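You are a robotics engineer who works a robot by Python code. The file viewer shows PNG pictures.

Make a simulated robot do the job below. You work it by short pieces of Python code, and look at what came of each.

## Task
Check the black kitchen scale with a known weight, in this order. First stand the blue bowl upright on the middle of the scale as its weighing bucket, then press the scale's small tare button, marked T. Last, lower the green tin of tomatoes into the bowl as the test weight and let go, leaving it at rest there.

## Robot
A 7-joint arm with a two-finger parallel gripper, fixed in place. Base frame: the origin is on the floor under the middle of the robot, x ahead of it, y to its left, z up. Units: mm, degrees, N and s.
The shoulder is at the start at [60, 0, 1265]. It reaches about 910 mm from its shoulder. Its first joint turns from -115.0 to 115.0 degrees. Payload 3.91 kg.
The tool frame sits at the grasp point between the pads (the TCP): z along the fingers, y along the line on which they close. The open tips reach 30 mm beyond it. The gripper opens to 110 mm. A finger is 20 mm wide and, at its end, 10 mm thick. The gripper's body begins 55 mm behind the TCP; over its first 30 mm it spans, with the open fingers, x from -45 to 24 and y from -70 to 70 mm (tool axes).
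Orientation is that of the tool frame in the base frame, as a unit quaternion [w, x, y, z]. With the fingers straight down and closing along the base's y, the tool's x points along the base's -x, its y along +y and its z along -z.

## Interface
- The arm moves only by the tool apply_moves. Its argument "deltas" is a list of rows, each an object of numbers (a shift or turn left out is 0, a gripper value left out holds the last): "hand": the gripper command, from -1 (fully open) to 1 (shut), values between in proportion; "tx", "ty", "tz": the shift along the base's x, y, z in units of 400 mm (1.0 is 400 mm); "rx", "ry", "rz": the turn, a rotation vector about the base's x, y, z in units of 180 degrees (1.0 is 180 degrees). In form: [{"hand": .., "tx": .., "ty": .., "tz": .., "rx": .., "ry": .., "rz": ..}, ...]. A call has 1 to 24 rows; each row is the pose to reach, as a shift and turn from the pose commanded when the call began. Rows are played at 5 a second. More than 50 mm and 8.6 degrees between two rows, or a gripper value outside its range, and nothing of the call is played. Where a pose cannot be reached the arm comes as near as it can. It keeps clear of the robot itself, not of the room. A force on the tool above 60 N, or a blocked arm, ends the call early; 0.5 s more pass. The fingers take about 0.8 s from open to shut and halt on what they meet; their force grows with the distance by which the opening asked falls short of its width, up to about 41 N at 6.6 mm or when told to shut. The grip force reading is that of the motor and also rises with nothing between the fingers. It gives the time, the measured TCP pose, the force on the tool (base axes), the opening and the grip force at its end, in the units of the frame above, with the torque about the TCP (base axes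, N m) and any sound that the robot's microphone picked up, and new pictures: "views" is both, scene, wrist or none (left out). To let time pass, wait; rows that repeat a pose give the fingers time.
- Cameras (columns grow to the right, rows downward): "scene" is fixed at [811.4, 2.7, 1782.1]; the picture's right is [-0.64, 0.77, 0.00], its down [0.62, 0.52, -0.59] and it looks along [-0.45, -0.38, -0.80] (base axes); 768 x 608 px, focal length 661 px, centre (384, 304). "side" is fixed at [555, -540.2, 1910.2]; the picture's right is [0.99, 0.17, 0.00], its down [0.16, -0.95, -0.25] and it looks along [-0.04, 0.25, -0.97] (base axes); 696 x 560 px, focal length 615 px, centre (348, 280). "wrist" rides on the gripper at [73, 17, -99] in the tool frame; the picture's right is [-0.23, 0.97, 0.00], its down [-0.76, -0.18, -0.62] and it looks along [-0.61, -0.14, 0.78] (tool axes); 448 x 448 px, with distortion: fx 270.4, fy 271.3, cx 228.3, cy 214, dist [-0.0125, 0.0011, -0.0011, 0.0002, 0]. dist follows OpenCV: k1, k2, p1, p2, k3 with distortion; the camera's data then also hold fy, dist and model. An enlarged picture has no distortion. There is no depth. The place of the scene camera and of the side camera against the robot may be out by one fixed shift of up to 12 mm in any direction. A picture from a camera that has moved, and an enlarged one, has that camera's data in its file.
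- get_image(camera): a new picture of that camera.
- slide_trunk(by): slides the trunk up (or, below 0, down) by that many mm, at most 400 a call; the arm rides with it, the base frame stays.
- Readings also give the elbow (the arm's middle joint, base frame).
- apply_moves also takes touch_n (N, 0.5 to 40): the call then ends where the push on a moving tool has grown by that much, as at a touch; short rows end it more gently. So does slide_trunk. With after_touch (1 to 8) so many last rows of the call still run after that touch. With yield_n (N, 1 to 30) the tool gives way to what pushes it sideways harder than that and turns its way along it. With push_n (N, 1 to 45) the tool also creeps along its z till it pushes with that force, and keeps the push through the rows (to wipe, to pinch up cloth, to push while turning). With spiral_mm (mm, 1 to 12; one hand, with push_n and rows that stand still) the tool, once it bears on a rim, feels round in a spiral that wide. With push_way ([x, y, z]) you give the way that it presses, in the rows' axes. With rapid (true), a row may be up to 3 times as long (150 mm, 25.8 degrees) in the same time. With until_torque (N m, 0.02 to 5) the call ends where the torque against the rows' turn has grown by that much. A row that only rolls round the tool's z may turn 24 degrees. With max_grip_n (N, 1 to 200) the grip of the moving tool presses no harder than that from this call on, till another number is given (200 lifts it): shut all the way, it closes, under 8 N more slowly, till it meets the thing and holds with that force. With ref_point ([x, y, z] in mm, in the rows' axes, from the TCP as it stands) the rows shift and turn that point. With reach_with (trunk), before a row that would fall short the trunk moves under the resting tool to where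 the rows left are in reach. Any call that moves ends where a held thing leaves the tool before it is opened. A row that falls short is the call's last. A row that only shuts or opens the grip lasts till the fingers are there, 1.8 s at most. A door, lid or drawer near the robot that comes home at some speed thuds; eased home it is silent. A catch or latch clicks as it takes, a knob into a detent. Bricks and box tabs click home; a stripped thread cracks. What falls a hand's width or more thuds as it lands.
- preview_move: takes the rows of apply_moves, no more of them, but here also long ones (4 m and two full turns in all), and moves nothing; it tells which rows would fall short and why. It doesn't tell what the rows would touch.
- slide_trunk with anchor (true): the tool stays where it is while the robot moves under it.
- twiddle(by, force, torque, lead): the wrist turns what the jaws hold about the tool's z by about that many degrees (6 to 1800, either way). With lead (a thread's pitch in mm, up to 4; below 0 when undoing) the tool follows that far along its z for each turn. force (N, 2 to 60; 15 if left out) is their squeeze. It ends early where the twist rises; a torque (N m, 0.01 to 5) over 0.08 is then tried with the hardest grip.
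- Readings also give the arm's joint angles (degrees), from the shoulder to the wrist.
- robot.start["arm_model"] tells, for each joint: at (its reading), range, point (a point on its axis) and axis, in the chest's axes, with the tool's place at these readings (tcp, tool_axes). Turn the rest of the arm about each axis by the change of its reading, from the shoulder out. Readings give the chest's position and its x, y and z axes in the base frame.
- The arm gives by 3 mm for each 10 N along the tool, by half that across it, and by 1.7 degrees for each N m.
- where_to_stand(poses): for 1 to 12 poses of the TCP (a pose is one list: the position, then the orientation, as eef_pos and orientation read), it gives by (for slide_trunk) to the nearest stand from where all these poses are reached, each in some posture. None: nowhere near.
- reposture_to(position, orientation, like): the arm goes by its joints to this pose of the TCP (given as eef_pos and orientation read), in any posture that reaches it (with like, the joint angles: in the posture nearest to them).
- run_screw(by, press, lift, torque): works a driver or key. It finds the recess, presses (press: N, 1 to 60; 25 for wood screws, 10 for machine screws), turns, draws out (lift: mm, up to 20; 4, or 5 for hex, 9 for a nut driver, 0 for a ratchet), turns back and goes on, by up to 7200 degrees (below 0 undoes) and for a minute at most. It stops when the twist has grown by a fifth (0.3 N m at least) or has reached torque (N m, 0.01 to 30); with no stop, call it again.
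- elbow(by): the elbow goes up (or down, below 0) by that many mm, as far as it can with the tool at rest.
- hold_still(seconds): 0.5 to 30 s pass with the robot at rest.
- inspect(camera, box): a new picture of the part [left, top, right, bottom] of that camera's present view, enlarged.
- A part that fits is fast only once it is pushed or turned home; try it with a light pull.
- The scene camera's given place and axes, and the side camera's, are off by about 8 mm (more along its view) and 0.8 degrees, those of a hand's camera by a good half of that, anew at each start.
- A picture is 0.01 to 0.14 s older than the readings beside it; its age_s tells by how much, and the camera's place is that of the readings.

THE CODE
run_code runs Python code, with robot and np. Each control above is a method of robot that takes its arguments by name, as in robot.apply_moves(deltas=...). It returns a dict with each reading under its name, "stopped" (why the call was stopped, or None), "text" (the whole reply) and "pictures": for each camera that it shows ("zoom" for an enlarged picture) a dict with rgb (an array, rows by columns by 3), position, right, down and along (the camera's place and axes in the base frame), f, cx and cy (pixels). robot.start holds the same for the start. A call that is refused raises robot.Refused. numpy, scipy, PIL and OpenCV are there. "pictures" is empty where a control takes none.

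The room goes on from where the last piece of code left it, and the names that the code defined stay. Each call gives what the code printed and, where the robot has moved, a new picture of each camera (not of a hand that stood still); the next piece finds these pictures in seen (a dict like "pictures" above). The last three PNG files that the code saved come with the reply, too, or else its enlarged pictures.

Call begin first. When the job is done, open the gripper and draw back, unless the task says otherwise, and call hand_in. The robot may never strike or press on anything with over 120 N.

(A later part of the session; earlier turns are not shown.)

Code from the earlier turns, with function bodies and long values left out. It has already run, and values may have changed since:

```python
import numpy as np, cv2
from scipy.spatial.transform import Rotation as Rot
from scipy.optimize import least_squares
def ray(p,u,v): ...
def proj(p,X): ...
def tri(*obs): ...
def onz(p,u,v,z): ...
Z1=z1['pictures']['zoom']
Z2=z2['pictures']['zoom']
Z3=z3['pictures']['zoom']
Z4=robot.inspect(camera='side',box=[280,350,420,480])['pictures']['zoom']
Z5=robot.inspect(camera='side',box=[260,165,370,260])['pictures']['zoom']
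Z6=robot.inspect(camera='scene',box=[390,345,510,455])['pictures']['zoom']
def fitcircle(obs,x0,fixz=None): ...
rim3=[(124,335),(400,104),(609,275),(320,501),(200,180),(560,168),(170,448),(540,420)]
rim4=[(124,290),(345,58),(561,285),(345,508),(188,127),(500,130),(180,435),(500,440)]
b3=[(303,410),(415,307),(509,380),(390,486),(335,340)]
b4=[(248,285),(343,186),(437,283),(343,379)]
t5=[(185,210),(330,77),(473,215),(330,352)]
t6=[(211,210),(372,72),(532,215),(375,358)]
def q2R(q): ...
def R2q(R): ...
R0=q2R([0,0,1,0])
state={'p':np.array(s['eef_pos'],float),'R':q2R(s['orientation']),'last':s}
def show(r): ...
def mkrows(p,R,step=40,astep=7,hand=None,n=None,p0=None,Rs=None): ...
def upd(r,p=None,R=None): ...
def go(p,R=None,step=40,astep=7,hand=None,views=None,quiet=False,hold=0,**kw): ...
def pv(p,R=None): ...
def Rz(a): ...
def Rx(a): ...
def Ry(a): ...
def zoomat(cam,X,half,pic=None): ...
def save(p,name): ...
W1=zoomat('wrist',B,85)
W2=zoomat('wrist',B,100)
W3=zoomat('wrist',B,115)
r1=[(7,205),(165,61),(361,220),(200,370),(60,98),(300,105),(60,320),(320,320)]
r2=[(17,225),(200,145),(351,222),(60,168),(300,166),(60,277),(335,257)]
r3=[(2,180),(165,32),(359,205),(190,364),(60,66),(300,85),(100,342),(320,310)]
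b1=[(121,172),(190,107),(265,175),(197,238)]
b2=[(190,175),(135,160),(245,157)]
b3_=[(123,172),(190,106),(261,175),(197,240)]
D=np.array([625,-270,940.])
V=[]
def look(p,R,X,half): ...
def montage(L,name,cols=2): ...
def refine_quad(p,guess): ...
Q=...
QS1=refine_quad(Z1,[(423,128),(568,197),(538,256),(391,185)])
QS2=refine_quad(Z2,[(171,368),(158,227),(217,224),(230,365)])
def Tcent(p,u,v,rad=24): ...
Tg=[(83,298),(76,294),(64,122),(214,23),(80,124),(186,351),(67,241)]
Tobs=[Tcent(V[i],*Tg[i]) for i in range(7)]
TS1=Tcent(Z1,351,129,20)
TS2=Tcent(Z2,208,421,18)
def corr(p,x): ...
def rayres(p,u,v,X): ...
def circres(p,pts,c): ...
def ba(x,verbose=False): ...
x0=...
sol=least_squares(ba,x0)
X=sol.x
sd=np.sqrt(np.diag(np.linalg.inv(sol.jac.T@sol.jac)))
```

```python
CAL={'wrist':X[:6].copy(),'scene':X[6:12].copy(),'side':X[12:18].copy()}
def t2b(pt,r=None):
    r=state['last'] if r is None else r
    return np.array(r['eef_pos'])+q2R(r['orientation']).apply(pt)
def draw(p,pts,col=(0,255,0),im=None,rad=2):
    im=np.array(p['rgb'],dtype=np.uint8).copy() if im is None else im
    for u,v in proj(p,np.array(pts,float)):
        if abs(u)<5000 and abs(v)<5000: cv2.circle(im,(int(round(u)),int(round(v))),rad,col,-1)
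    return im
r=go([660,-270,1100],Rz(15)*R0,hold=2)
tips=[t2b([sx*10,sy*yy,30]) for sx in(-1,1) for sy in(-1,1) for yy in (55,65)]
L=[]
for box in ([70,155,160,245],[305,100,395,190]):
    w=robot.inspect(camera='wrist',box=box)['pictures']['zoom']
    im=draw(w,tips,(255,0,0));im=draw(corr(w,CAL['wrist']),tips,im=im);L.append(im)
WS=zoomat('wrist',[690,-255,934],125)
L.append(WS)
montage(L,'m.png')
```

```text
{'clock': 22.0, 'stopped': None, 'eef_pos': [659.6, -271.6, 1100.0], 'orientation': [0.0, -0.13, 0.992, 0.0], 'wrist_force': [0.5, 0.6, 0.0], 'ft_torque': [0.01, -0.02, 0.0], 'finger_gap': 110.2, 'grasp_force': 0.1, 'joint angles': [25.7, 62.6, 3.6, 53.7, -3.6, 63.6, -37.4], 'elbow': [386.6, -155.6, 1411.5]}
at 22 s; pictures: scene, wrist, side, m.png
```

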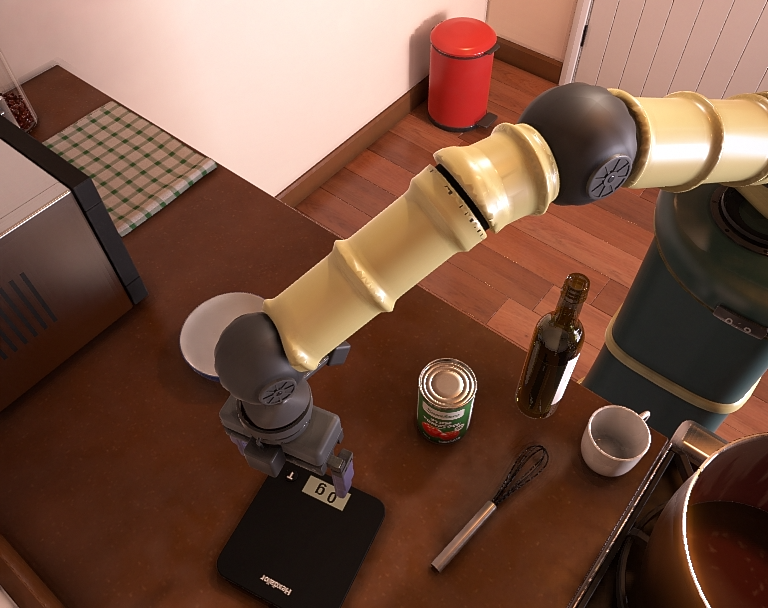

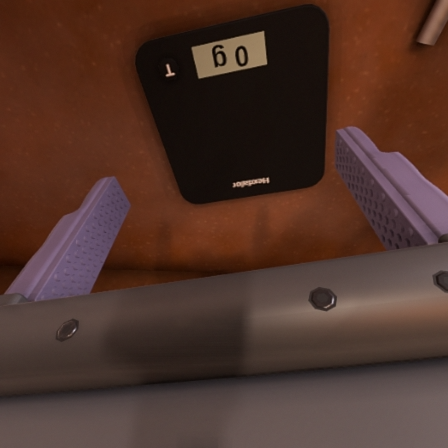

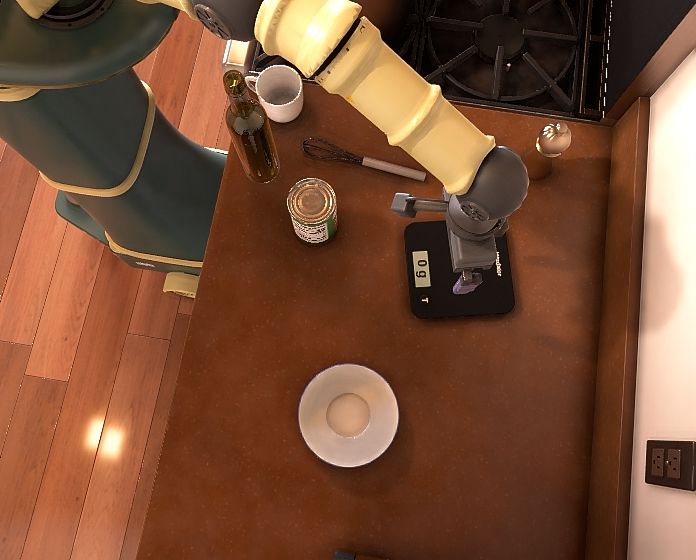

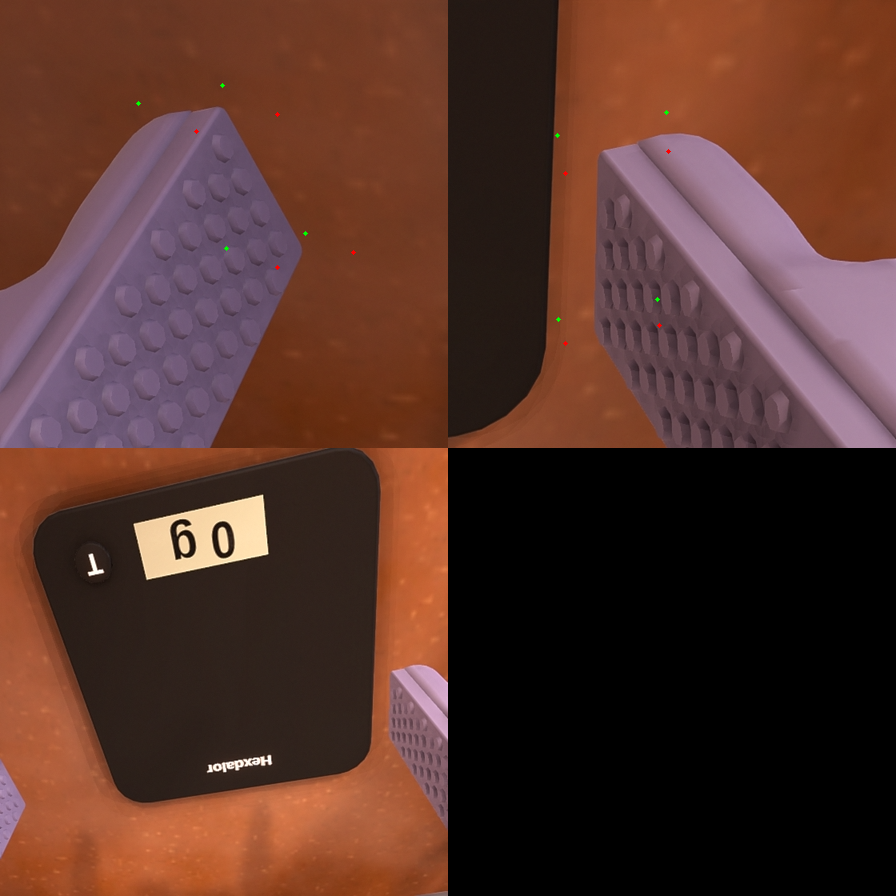

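```python
c=corr(WS,CAL['wrist'])
edges={'near':[(100,501-448),(300,456-448)],'left':[(45,590-448),(108,765-448)],'right':[(379,520-448),(371,735-448)],'far':[(160,801-448),(335,774-448)]}
def linepts(c,pts,z): return [onz(c,u,v,z)[:2] for u,v in pts]
def inter(a,b):
    l1=np.cross([*a[0],1],[*a[1],1]);l2=np.cross([*b[0],1],[*b[1],1]);x=np.cross(l1,l2);return x[:2]/x[2]
E={k:linepts(c,v,933) for k,v in edges.items()}
C=np.array([inter(E['near'],E['left']),inter(E['near'],E['right']),inter(E['far'],E['right']),inter(E['far'],E['left'])])
print(C.round(1),C.mean(0),np.linalg.norm(C-np.roll(C,1,0),axis=1))
c2=corr(Z2,CAL['side'])
E={'near':linepts(c2,[(126,170),(150,440)],933),'right':linepts(c2,[(180,108),(470,89)],933),'far':linepts(c2,[(530,140),(567,420)],933),'left':linepts(c2,[(210,494),(510,475)],933)}
C2=np.array([inter(E['near'],E['left']),inter(E['near'],E['right']),inter(E['far'],E['right']),inter(E['far'],E['left'])])
print(C2.round(1),C2.mean(0),np.linalg.norm(C2-np.roll(C2,1,0),axis=1))
print('T from WS',onz(c,94,563-448,936.2),'button edges',onz(c,75,563-448,936.2),onz(c,112,560-448,936.2))
# bowl profile from silhouette
cw=corr(W2,CAL['wrist'])
im=np.array(W2['rgb']).astype(int)
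blue=(im[...,2]>im[...,0]+5)
blue[260:]=0; blue[:,:12]=0; blue[:180,:22]=0
pts=[(u,np.argmax(blue[:,u])) for u in range(24,352,3) if blue[:,u].any()]
zs=np.arange(910,986,4.)
for side,sel in (('L',[q for q in pts if q[0]<=185]),('R',[q for q in pts if q[0]>185])):
    rr=[]
    for z in zs:
        rr.append(min(np.hypot(*(onz(cw,u,v,z)[:2]-X[33:35])) for u,v in sel))
    print(side,np.round(rr,1))
print(zs)
```

```text
[[ 622.8 -353.5]
 [ 587.4 -192.6]
 [ 752.3 -155.6]
 [ 789.5 -315.9]] [ 688.03001389 -254.4024085 ] [170.82355307 164.71750927 169.00247666 164.53840451]
[[ 625.1 -354.4]
 [ 587.9 -194.7]
 [ 752.4 -155.4]
 [ 789.9 -315.8]] [ 688.81904647 -255.09543027] [169.30066962 164.04249969 169.12826273 164.69383675]
T from WS [ 639.5 -319.8  936.2] button edges [ 639.8 -329.1  936.2] [ 637.9 -311.   936.2]
L [30.9 34.4 38.  41.7 45.5 49.2 53.  56.4 59.7 62.4 65.  67.3 69.1 70.5 71.8 72.9 73.6 74.5 76. ]
R [31.4 35.5 39.1 42.8 46.6 50.4 54.3 57.9 61.2 64.  66.6 68.7 70.4 72.  73.3 74.4 75.1 75.9 76.5]
[910. 914. 918. 922. 926. 930. 934. 938. 942. 946. 950. 954. 958. 962. 966. 970. 974. 978. 982.]
at 22 s; pictures: none, as the robot has not moved
```

```python
SC=np.array([688.4,-254.8]);BC=X[33:35].copy()
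def hv(gap): return float(1-2*gap/110)
Rb=Rx(-15)*R0
zt=Rb.apply([0,0,1])
G=np.array([BC[0],BC[1]+73.8,981.])
print(robot.where_to_stand(poses=[list(G)+R2q(Rb),[SC[0],SC[1]+73.8,1001]+R2q(Rb),[SC[0],SC[1]+73.8,1080]+R2q(Rb)])['text'])
r=go(G-zt*100,Rb,hand=hv(44))
r=go(G-zt*42,Rb,step=20,hold=2)
w=zoomat('wrist',G+[0,-30,0],130)
th=np.linspace(0,2*np.pi,48,endpoint=False)
ring=lambda c,rad,z:np.stack([c[0]+rad*np.cos(th),c[1]+rad*np.sin(th),np.full_like(th,z)],1)
im=draw(corr(w,CAL['wrist']),ring(BC,74.4,981.6),rad=1)
save(cv2.resize(im,None,fx=2,fy=2),'a.png')
```

```text
by: 0.0
{'clock': 23.5, 'stopped': None, 'eef_pos': [551.7, -420.5, 1078.3], 'orientation': [0.0, 0.001, 0.992, -0.127], 'wrist_force': [0.3, 0.5, 0.2], 'ft_torque': [0.0, 0.0, -0.03], 'finger_gap': 44.2, 'grasp_force': 0.0, 'joint angles': [33.1, 57.8, -7.4, 71.2, -8.0, 42.7, -31.0], 'elbow': [346.6, -191.4, 1441.6]}
{'clock': 24.7, 'stopped': None, 'eef_pos': [551.3, -435.5, 1020.8], 'orientation': [0.0, 0.0, 0.992, -0.128], 'wrist_force': [0.0, 0.1, 0.1], 'ft_torque': [-0.02, 0.0, 0.02], 'finger_gap': 44.2, 'grasp_force': 0.0, 'joint angles': [34.4, 64.7, -7.3, 67.3, -8.0, 39.6, -31.2], 'elbow': [359.6, -211.9, 1398.1]}
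at 25 s; pictures: scene, wrist, side, a.png
```

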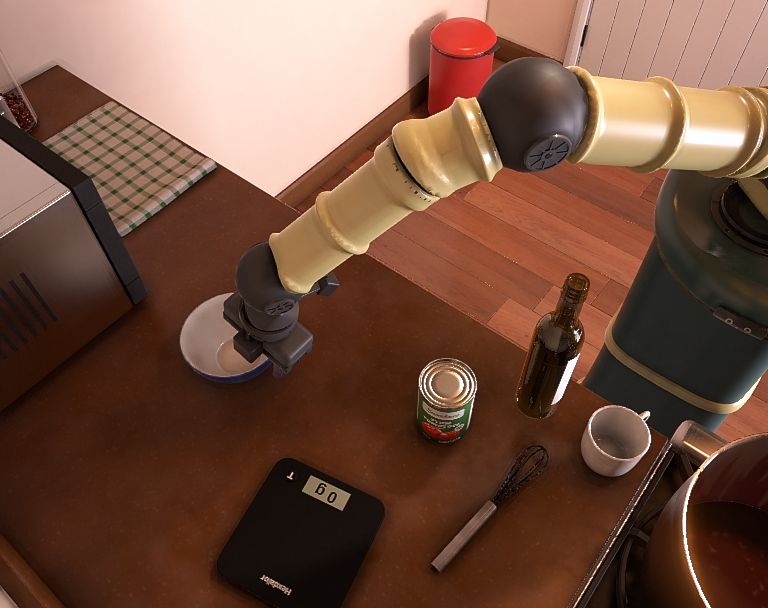

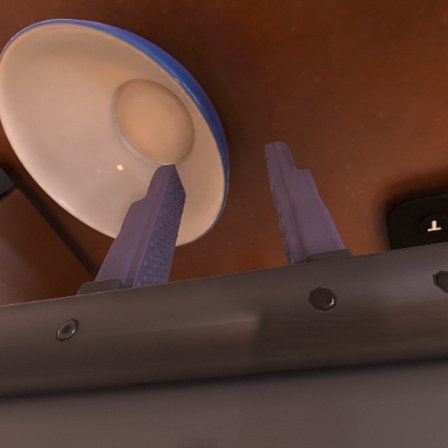

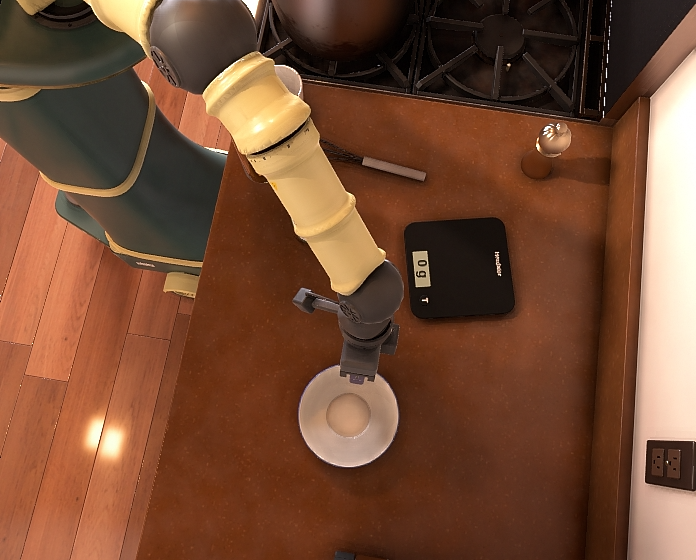

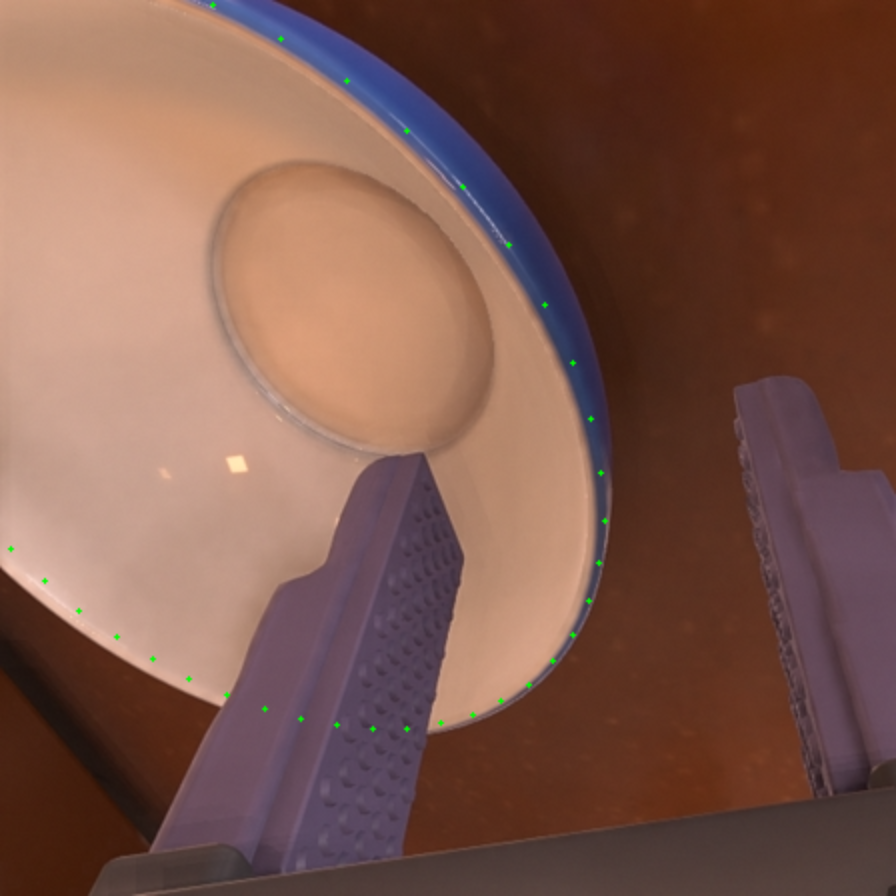

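```python
r=go(G+[0,-0.3,0],Rb,step=10,touch_n=4)
if r['stopped'] is None:
    r=robot.apply_moves(deltas=[{'hand':hv(30)},{'hand':hv(20)},{'hand':hv(14)},{'hand':hv(14)}]);show(r)
    r=robot.apply_moves(deltas=[{'hand':1.0}]*5,max_grip_n=38);show(r);state['last']=r
```

```text
{'clock': 26.9, 'stopped': None, 'eef_pos': [552.3, -447.6, 980.4], 'orientation': [0.0, 0.0, 0.992, -0.128], 'wrist_force': [0.1, -0.6, -0.3], 'ft_torque': [-0.01, 0.01, 0.0], 'finger_gap': 44.2, 'grasp_force': 0.0, 'joint angles': [35.4, 69.9, -7.1, 63.3, -8.0, 38.2, -31.4], 'elbow': [365.8, -221.3, 1366.7]}
{'clock': 28.1, 'stopped': None, 'eef_pos': [552.7, -447.5, 980.2], 'orientation': [0.0, 0.0, 0.992, -0.128], 'wrist_force': [0.8, 2.1, 0.4], 'ft_torque': [0.04, -0.01, -0.02], 'finger_gap': 14.8, 'grasp_force': 1.3, 'joint angles': [35.4, 70.0, -7.1, 63.2, -8.0, 38.2, -31.4], 'elbow': [366.8, -223.9, 1363.8]}
{'clock': 29.5, 'stopped': None, 'eef_pos': [551.3, -446.6, 980.3], 'orientation': [0.003, 0.002, 0.991, -0.135], 'wrist_force': [-0.3, -1.9, 2.2], 'ft_torque': [-0.38, -0.13, 0.04], 'finger_gap': 11.5, 'grasp_force': 41.3, 'joint angles': [35.0, 69.6, -7.7, 64.3, -8.2, 36.7, -30.8], 'elbow': [364.6, -222.1, 1363.1]}
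at 30 s; pictures: scene, wrist, side
```

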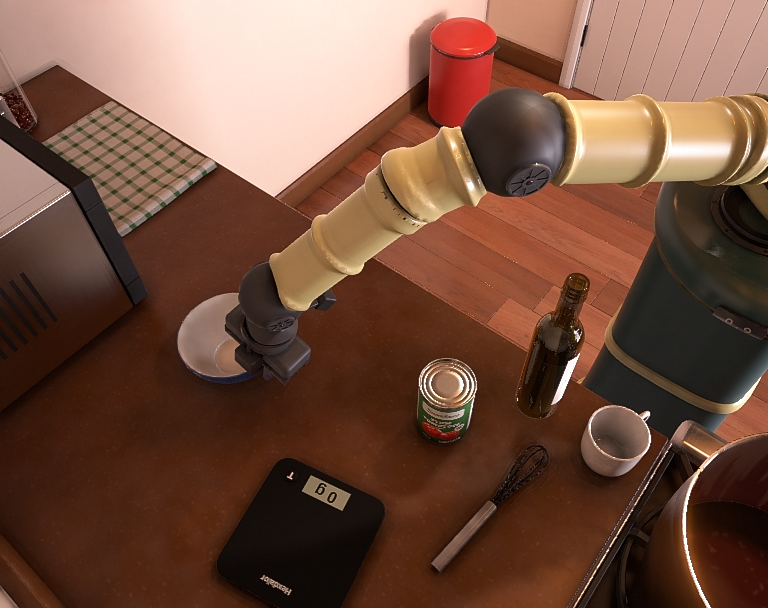

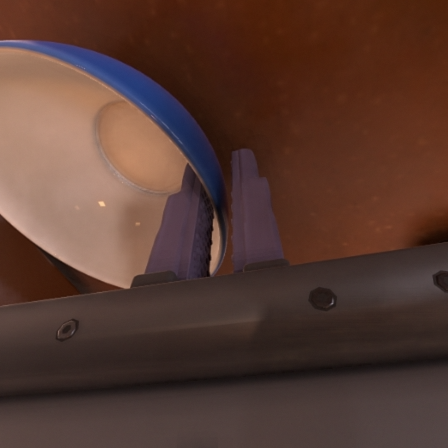

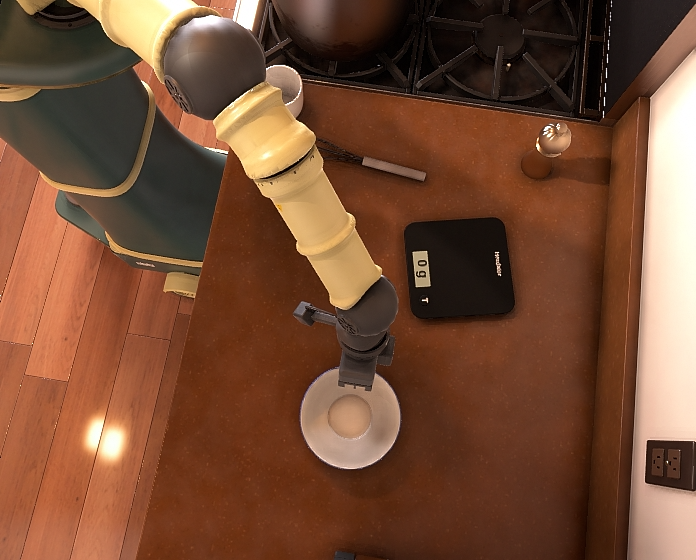

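```python
r=go(state['p']+[0,0,20],step=5,hold=2)
r=go(state['p']+[0,0,50],step=12,hold=3)
A1=zoomat('scene',[552,-523,1030],70)
A2=zoomat('side',[552,-523,1030],70)
A3=robot.get_image(camera='wrist')['pictures']['wrist']
```

```text
{'clock': 30.9, 'stopped': None, 'eef_pos': [551.7, -447.6, 1000.6], 'orientation': [-0.001, 0.001, 0.992, -0.13], 'wrist_force': [-0.8, -0.7, -2.8], 'ft_torque': [0.23, 0.0, 0.02], 'finger_gap': 11.3, 'grasp_force': 41.2, 'joint angles': [35.2, 67.7, -7.3, 64.5, -8.1, 39.1, -31.5], 'elbow': [360.9, -217.0, 1377.5]}
{'clock': 32.8, 'stopped': None, 'eef_pos': [551.7, -446.8, 1049.7], 'orientation': [-0.001, 0.001, 0.992, -0.13], 'wrist_force': [0.2, 0.4, -3.6], 'ft_torque': [0.23, 0.02, 0.0], 'finger_gap': 11.3, 'grasp_force': 40.9, 'joint angles': [35.3, 62.5, -7.1, 65.9, -8.1, 42.8, -32.4], 'elbow': [352.4, -211.9, 1410.2]}
at 33 s; pictures: scene, wrist, side, 062_zoom.png, 064_zoom.png
```

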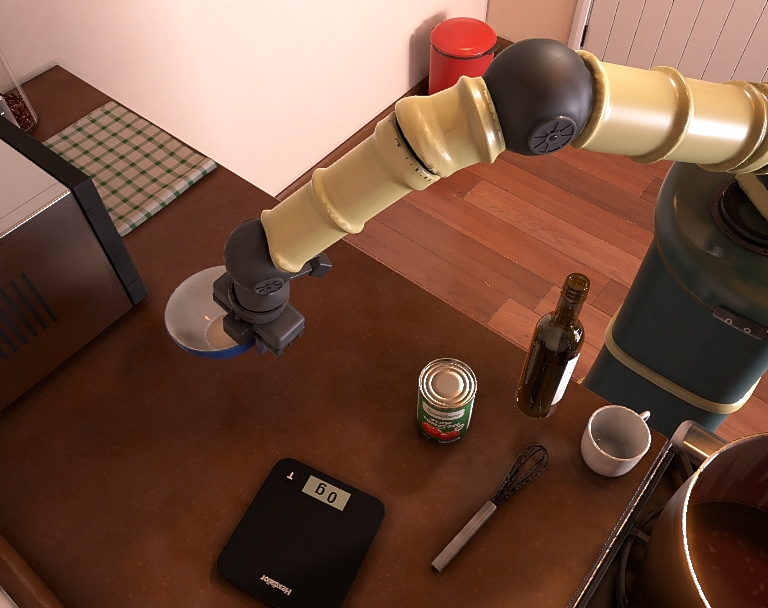

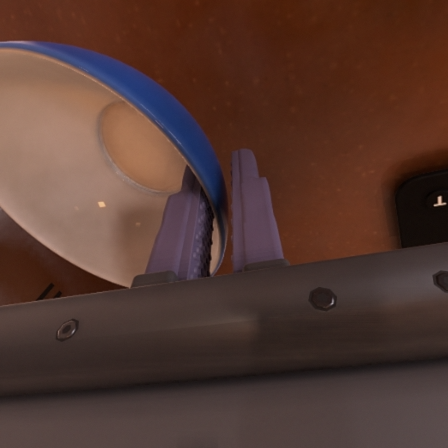

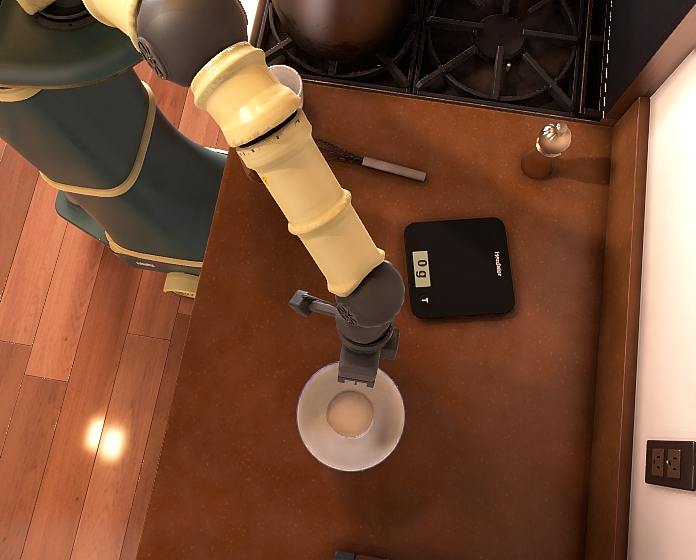

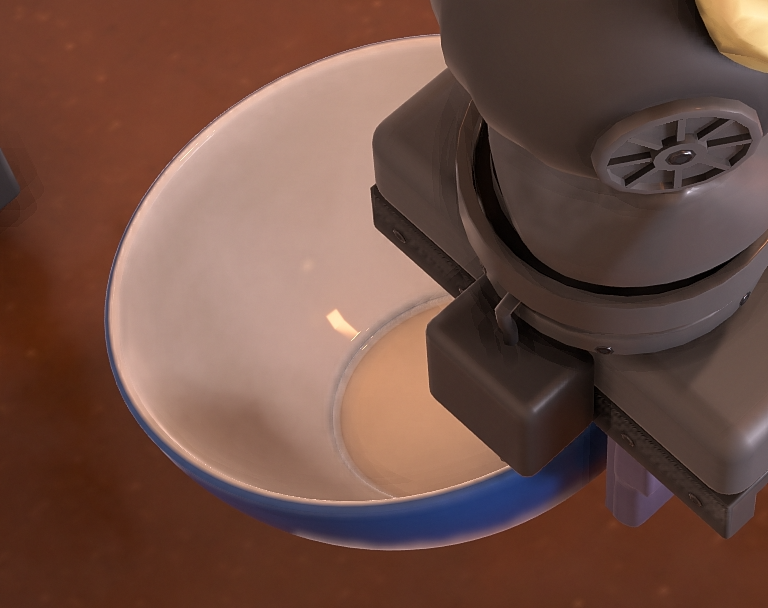

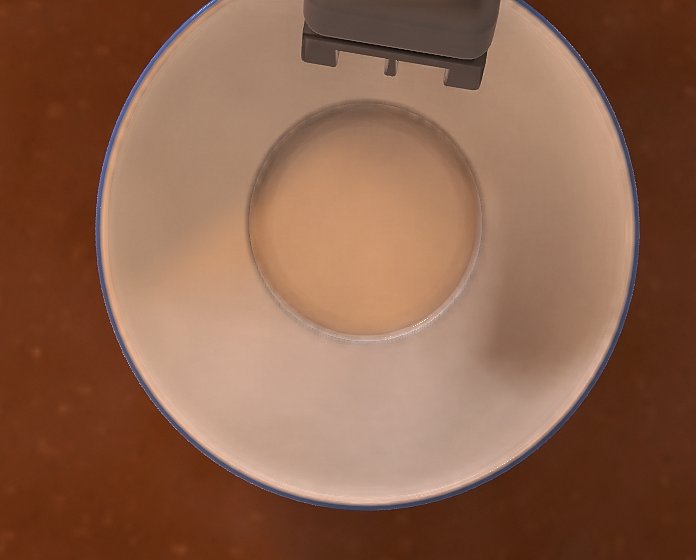

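```python
def circ3(p,pts,c,n,rad):
    out=[]
    for u,v in pts:
        o,d=ray(p,u,v);P=o+d*((c-o)@n)/(d@n);out.append(np.linalg.norm(P-c)-rad)
    return out
def fitbowl(obs,x0):
    def f(x):
        n=Rot.from_rotvec([x[3],x[4],0],degrees=True).apply([0,0,1]);r=[]
        for p,rp,bp in obs:
            r+=circ3(p,rp,x[:3],n,74.6)+circ3(p,bp,x[:3]-n*58.7,n,34.5)
        return r
    s=least_squares(f,x0);return s.x.round(1),np.round(s.fun,1)
obs=[(corr(A1,CAL['scene']),[(105,320),(200,133),(300,69),(420,36),(170,449),(340,504),(480,479)],[(334,415),(370,330),(430,299),(370,485)]),
     (corr(A2,CAL['side']),[(95,235),(640,235),(368,511),(170,423),(560,432),(160,50),(575,55)],[(248,220),(366,99),(483,220),(366,341)])]
fb,res=fitbowl(obs,[552,-523,1048,0,0]);print(fb,res)
n=Rot.from_rotvec([fb[3],fb[4],0],degrees=True).apply([0,0,1])
cr=fb[:3]+Rot.from_rotvec([fb[3],fb[4],0],degrees=True).apply(ring([0,0],74.6,0))
cb=fb[:3]-n*58.7+Rot.from_rotvec([fb[3],fb[4],0],degrees=True).apply(ring([0,0],34.5,0))
save(cv2.resize(draw(corr(A3,CAL['wrist']),np.r_[cr,cb],rad=1),None,fx=2,fy=2),'a.png')
```

```text
[ 553.3 -522.9 1050.4    3.6    0.6] [-0.1 -0.3 -0.4 -0.7 -0.4 -0.2  0.  -0.6  1.6  0.2  0.1 -0.1  0.3  0.1 -0.2  0.7  0.1 -0.4  0.1  0.5 -0.3 -0.2]
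at 33 s; pictures: a.png
```

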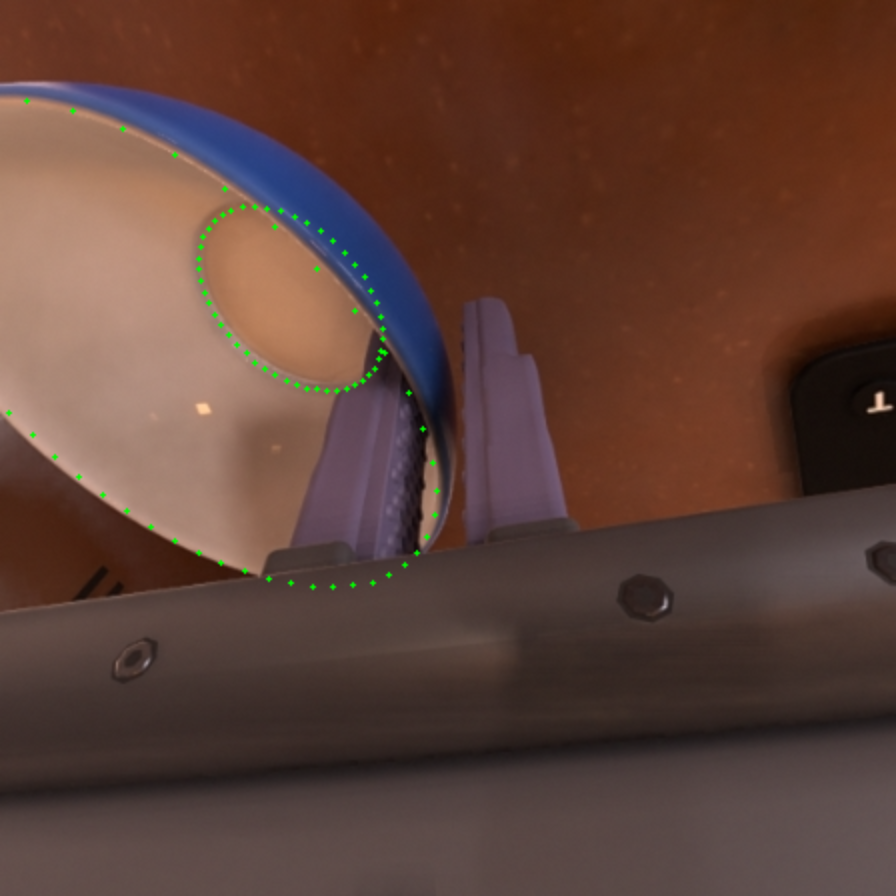

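```python
off=fb[:3]-state['p']   # from commanded pose
dR=Rot.from_rotvec([-3.3,-0.4,0],degrees=True)
Rb2=dR*Rb; off2=dR.apply(off);print(off,off2)
P_above=np.r_[SC,1001+45]-off2
r=go(P_above,Rb2,step=18)
r=go(P_above-[0,0,25],Rb2,step=8,hold=3)
A1=zoomat('scene',np.r_[SC,990],90)
A2=zoomat('side',np.r_[SC,990],90)
```

```text
[  2.99375828 -75.85809667  -0.6       ] [  2.98262498 -75.76624697   3.78856022]
{'clock': 37.4, 'stopped': None, 'eef_pos': [685.5, -179.5, 1041.6], 'orientation': [0.004, 0.0, 0.987, -0.159], 'wrist_force': [-0.1, 0.0, -2.8], 'ft_torque': [0.24, -0.03, 0.0], 'finger_gap': 11.3, 'grasp_force': 40.7, 'joint angles': [4.1, 64.9, -13.5, 64.1, -7.7, 48.4, -4.5], 'elbow': [424.9, -33.7, 1396.3]}
{'clock': 39.0, 'stopped': None, 'eef_pos': [686.1, -178.9, 1017.4], 'orientation': [0.004, 0.0, 0.987, -0.159], 'wrist_force': [-0.5, 0.5, -3.7], 'ft_torque': [0.24, 0.0, -0.03], 'finger_gap': 11.3, 'grasp_force': 40.8, 'joint angles': [4.1, 67.5, -13.5, 63.1, -7.6, 46.8, -3.8], 'elbow': [430.6, -33.3, 1378.5]}
at 39 s; pictures: scene, wrist, side, 070_zoom.png, 072_zoom.png
```

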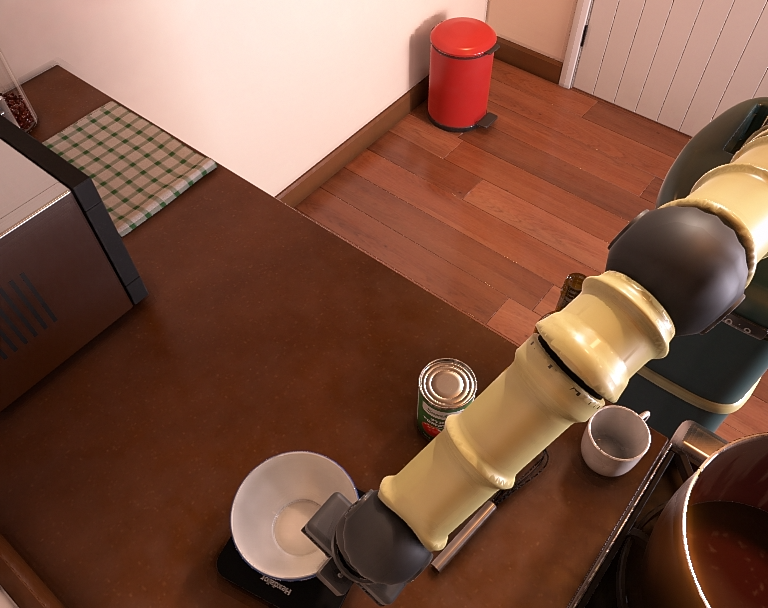

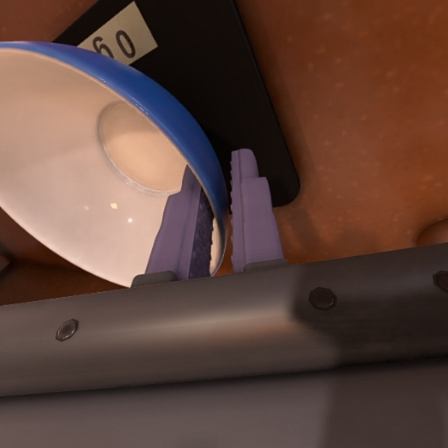

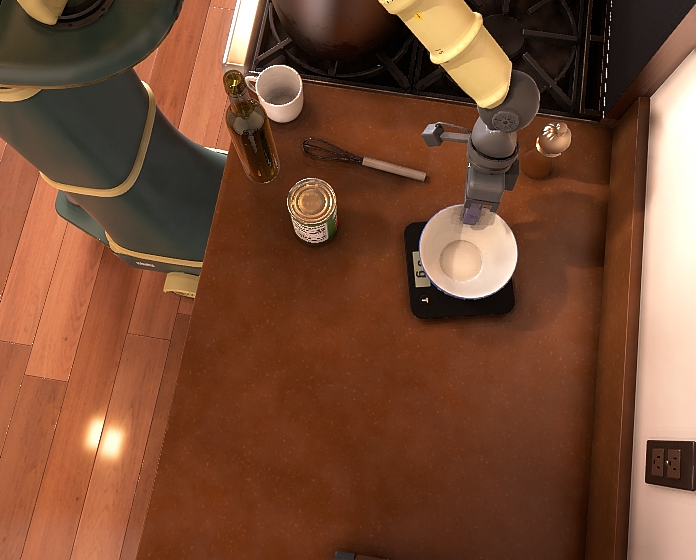

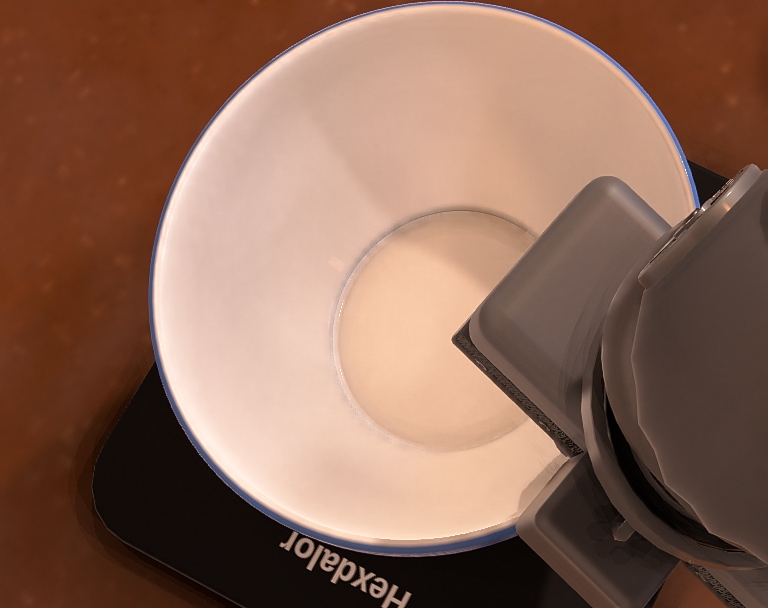

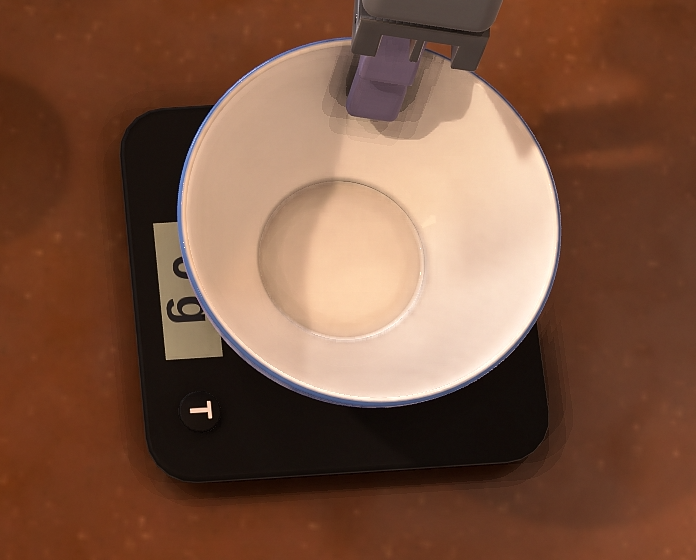

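```python
obs=[(corr(A1,CAL['scene']),[(149,295),(450,2),(230,98),(640,88),(690,175),(205,460),(400,543),(500,533)],[(334,340),(455,209),(380,238),(450,451),(375,425)]),
     (corr(A2,CAL['side']),[(179,215),(561,225),(330,39),(385,404),(240,78),(520,118),(240,344),(500,358)],[(257,260),(335,180),(425,260),(345,340)])]
fb2,res=fitbowl(obs,[688,-255,1021,0,0]);print(fb2,res)
```

```text
[ 687.7 -253.5 1022.5   -0.4    0.7] [-0.  -0.7 -0.1 -0.8 -0.3  0.  -2.1 -0.3 -0.7 -0.3  0.   0.1 -0.7 -0.6  0.2 -0.1  0.1  0.1 -0.8 -1.6 -0.7  0.1 -0.5  0.4  0.2]
at 39 s; pictures: none, as the robot has not moved
```

```python
p=state['p']+[1.0,-1.2,-12]
r=go(p,Rb2,step=4,touch_n=3)
if r['stopped'] is None:
    r=go(p+[0,0,-18],Rb2,step=1.0,touch_n=2.5)
r=robot.hold_still(seconds=1.0);show(r);state['last']=r
```

```text
{'clock': 40.2, 'stopped': None, 'eef_pos': [686.0, -180.8, 1004.9], 'orientation': [0.004, 0.0, 0.987, -0.159], 'wrist_force': [0.5, -1.0, -3.3], 'ft_torque': [0.28, 0.0, -0.05], 'finger_gap': 11.3, 'grasp_force': 41.1, 'joint angles': [4.3, 68.8, -13.5, 62.6, -7.6, 46.0, -3.6], 'elbow': [433.5, -39.7, 1370.7]}
{'clock': 42.9, 'stopped': "stopped in row 11: the force on the tool changed by as much as was asked; the commanded pose now lies on the row's line, as far along as the tool got", 'eef_pos': [686.6, -180.8, 996.9], 'orientation': [0.004, 0.0, 0.987, -0.159], 'wrist_force': [-0.7, 0.4, -3.2], 'ft_torque': [0.22, 0.0, 0.0], 'finger_gap': 11.3, 'grasp_force': 41.0, 'joint angles': [4.3, 69.7, -13.5, 62.0, -7.5, 45.8, -3.4], 'elbow': [434.3, -39.0, 1365.3]}
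{'clock': 43.9, 'stopped': None, 'eef_pos': [686.7, -180.8, 997.0], 'orientation': [0.004, 0.0, 0.987, -0.159], 'wrist_force': [0.0, -0.6, -3.2], 'ft_torque': [0.24, -0.01, 0.0], 'finger_gap': 11.3, 'grasp_force': 41.0, 'joint angles': [4.3, 69.7, -13.5, 62.0, -7.5, 45.7, -3.4], 'elbow': [436.5, -38.4, 1365.0]}
at 44 s; pictures: scene, wrist, side
```

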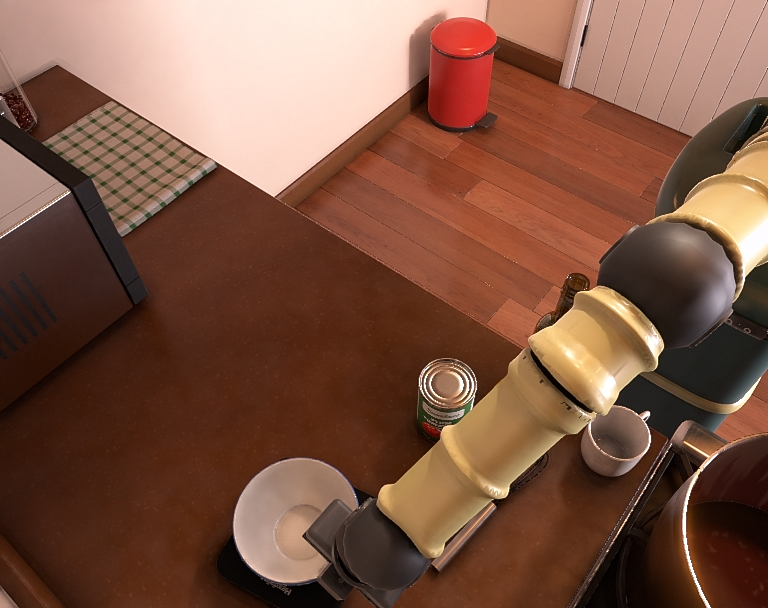

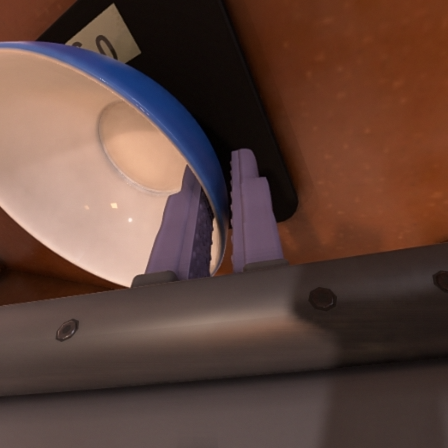

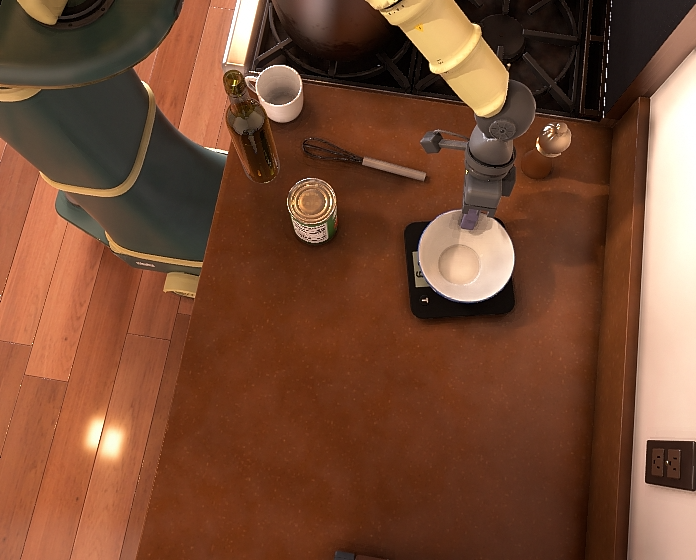

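```python
for i in range(6):
    r=go(state['p']+[0,0,-0.7],Rb2,hold=4,quiet=True)
    print(r['eef_pos'],r['wrist_force'],r['ft_torque'])
    if r['wrist_force'][2]>-0.8: break
```

```text
[686.3, -181.3, 996.6] [0.2, 0.0, -1.6] [0.22, 0.02, 0.01]
[686.4, -181.1, 996.4] [-0.4, 0.6, 1.0] [0.08, -0.01, -0.03]
at 46 s; pictures: scene, wrist, side
```

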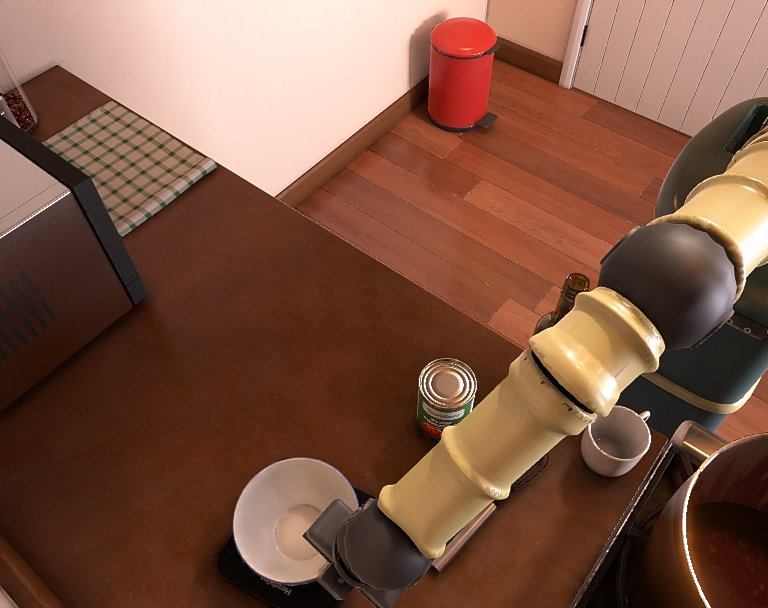

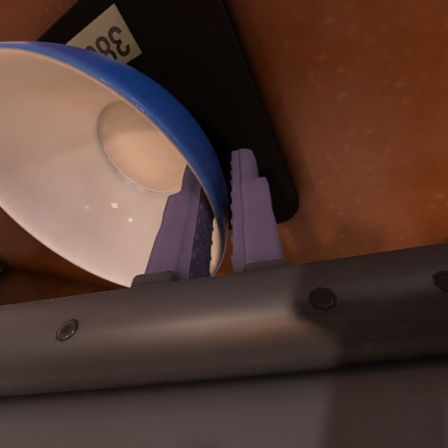

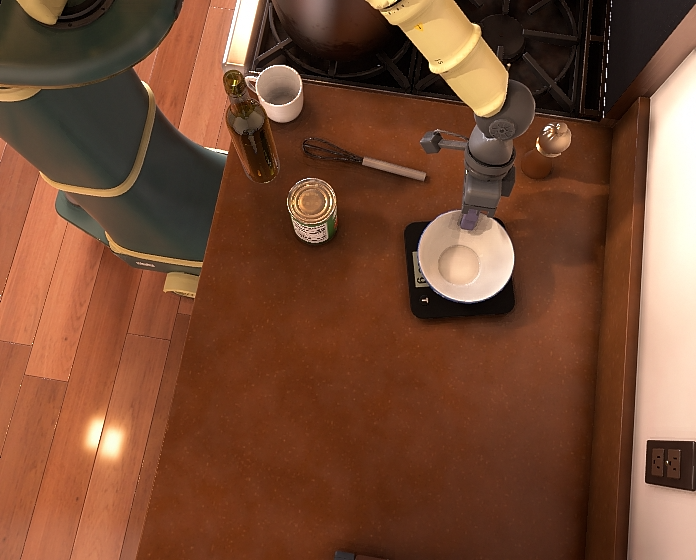

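```python
r=robot.apply_moves(deltas=[{'hand':hv(g)} for g in (10,14,18,24,32,42,42)]);show(r)
zt2=Rb2.apply([0,0,1])
r=go(state['p']-zt2*45,Rb2,step=9,touch_n=4)
r=go(state['p']+[0,0,60],Rb2,step=20)
r=go([600,-290,1100],Rz(15)*R0,hold=2)
A1=zoomat('scene',np.r_[SC,980],90)
A3=zoomat('wrist',[660,-270,950],110)
```

```text
{'clock': 48.4, 'stopped': None, 'eef_pos': [687.2, -180.6, 995.7], 'orientation': [0.003, 0.0, 0.987, -0.159], 'wrist_force': [-0.5, -0.6, -0.1], 'ft_torque': [0.01, -0.01, -0.02], 'finger_gap': 42.4, 'grasp_force': 0.0, 'joint angles': [4.4, 70.1, -13.4, 61.5, -7.5, 46.0, -3.5], 'elbow': [435.8, -39.1, 1363.9]}
{'clock': 50.7, 'stopped': None, 'eef_pos': [686.3, -165.8, 1038.5], 'orientation': [0.003, 0.0, 0.987, -0.159], 'wrist_force': [0.6, 0.9, 0.0], 'ft_torque': [0.01, 0.01, -0.02], 'finger_gap': 42.4, 'grasp_force': 0.0, 'joint angles': [2.8, 65.1, -13.6, 64.2, -7.6, 48.5, -3.3], 'elbow': [426.4, -29.3, 1393.3]}
{'clock': 51.9, 'stopped': None, 'eef_pos': [687.7, -167.3, 1099.8], 'orientation': [0.002, 0.001, 0.988, -0.157], 'wrist_force': [-0.4, 0.3, 0.8], 'ft_torque': [-0.01, -0.01, 0.0], 'finger_gap': 42.4, 'grasp_force': 0.2, 'joint angles': [2.9, 59.8, -13.5, 63.9, -7.8, 53.9, -5.0], 'elbow': [414.4, -25.8, 1428.3]}
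{'clock': 54.2, 'stopped': None, 'eef_pos': [600.6, -290.3, 1100.7], 'orientation': [-0.001, -0.13, 0.992, -0.001], 'wrist_force': [0.1, -0.2, 0.2], 'ft_torque': [-0.01, -0.03, 0.02], 'finger_gap': 42.4, 'grasp_force': 0.1, 'joint angles': [29.4, 54.8, 2.5, 71.3, -2.7, 53.9, -41.3], 'elbow': [354.5, -164.7, 1456.5]}
at 54 s; pictures: scene, wrist, side, 086_zoom.png, 088_zoom.png
```

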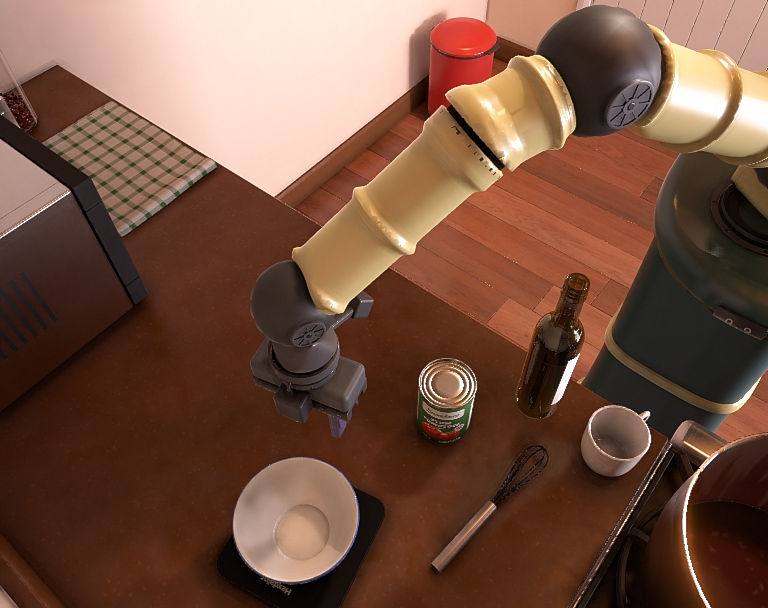

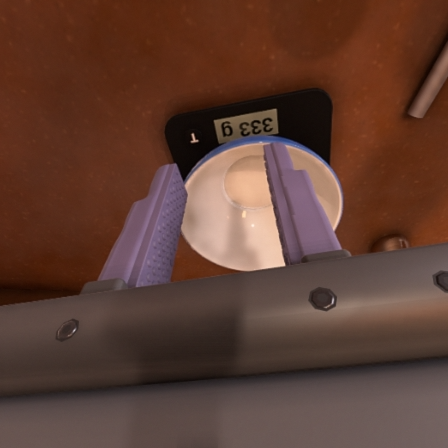

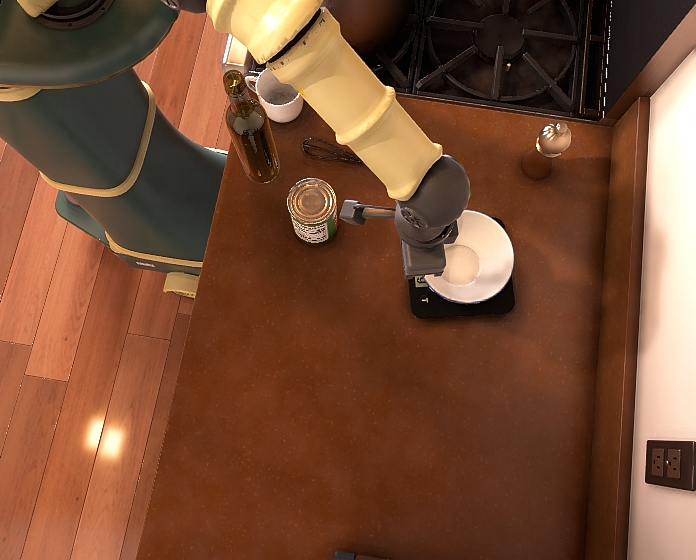

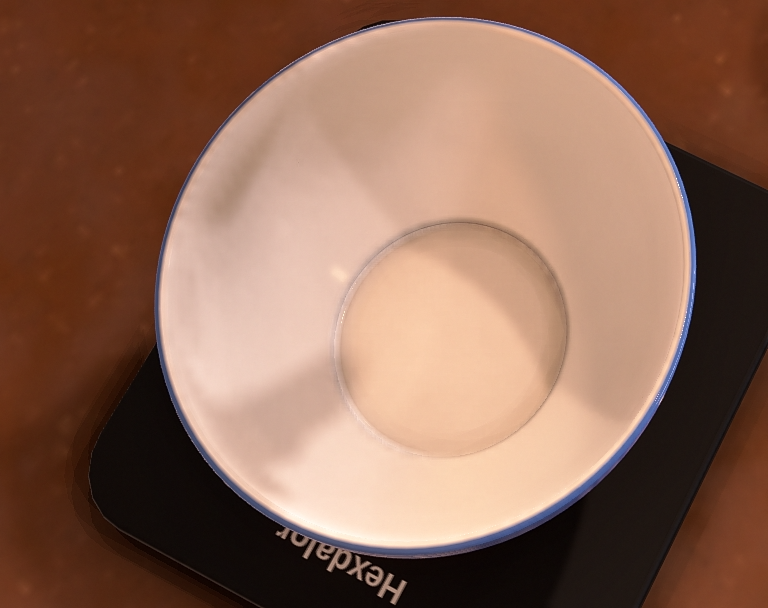

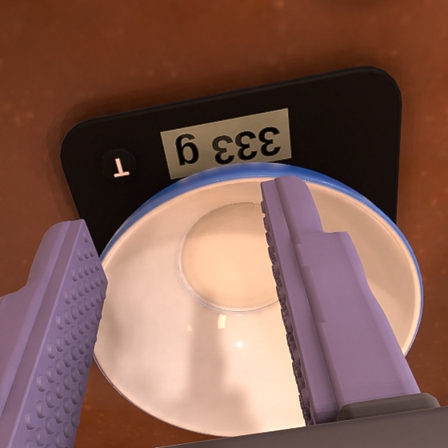

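```python
c=corr(A1,CAL['scene'])
print('bowl',fitcircle([(c,[(156,295),(440,17),(696,265),(240,103),(620,88),(215,468),(410,549),(620,460)])],[688,-255,1001,74.6],fixz=1001.5))
c=corr(A3,CAL['wrist']);print('T',onz(c,120,167,936.2),'disp',onz(c,160,132,934),onz(c,287,108,934))
TB=np.array([641.3,-320.2,936.2])
u=np.r_[TB[:2]-SC,0];u/=np.linalg.norm(u);t=np.radians(30);k=np.array([0,0,1.])
zT=-u*np.sin(t)-k*np.cos(t);xT=u*np.cos(t)-k*np.sin(t);yT=np.cross(zT,xT)
RT=Rot.from_matrix(np.stack([xT,yT,zT],1))
EDGE=np.array([9.,0,29.5])
PT=TB-RT.apply(EDGE)   # TCP when the edge touches the button's middle
print(PT)
pv(PT-zT*100,RT)
r=go(PT-zT*110+[0,0,5],RT,hand=1.0,step=25,astep=5)
r=go(PT-zT*35+[0,0,5],RT,step=15,hold=2)
H1=zoomat('wrist',TB,60)
save(cv2.resize(draw(corr(H1,CAL['wrist']),np.r_[ring(TB,9,936.2),[t2b([10,y,30]) for y in(-10,0,10)]],rad=1),None,fx=2,fy=2),'a.png')
```

```text
bowl (array([ 687.5, -255.7, 1003.4,   74.5]), array([ 0.1, -0.2,  0.3,  0.7, -0.9, -0.2, -1. ,  1.1]))
T [ 640.5 -320.7  936.2] disp [ 623.4 -301.1  934. ] [ 610.1 -242.5  934. ]
[ 637.23502787 -325.8443562   966.24774941]
every row is in reach
{'clock': 57.4, 'stopped': None, 'eef_pos': [606.5, -369.5, 1066.5], 'orientation': [0.232, -0.44, 0.859, 0.118], 'wrist_force': [0.0, 0.2, -0.4], 'ft_torque': [0.03, 0.0, 0.02], 'finger_gap': 0.3, 'grasp_force': 25.0, 'joint angles': [54.2, 72.0, 30.2, 51.2, 1.5, 63.5, -97.9], 'elbow': [298.7, -296.9, 1353.8]}
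{'clock': 59.0, 'stopped': None, 'eef_pos': [627.7, -341.5, 1002.9], 'orientation': [0.232, -0.44, 0.859, 0.118], 'wrist_force': [0.5, 0.0, -0.7], 'ft_torque': [0.02, -0.03, -0.02], 'finger_gap': 0.3, 'grasp_force': 25.4, 'joint angles': [50.9, 77.8, 29.7, 50.6, 1.2, 57.4, -97.8], 'elbow': [318.3, -286.6, 1319.3]}
at 59 s; pictures: scene, wrist, side, a.png
```

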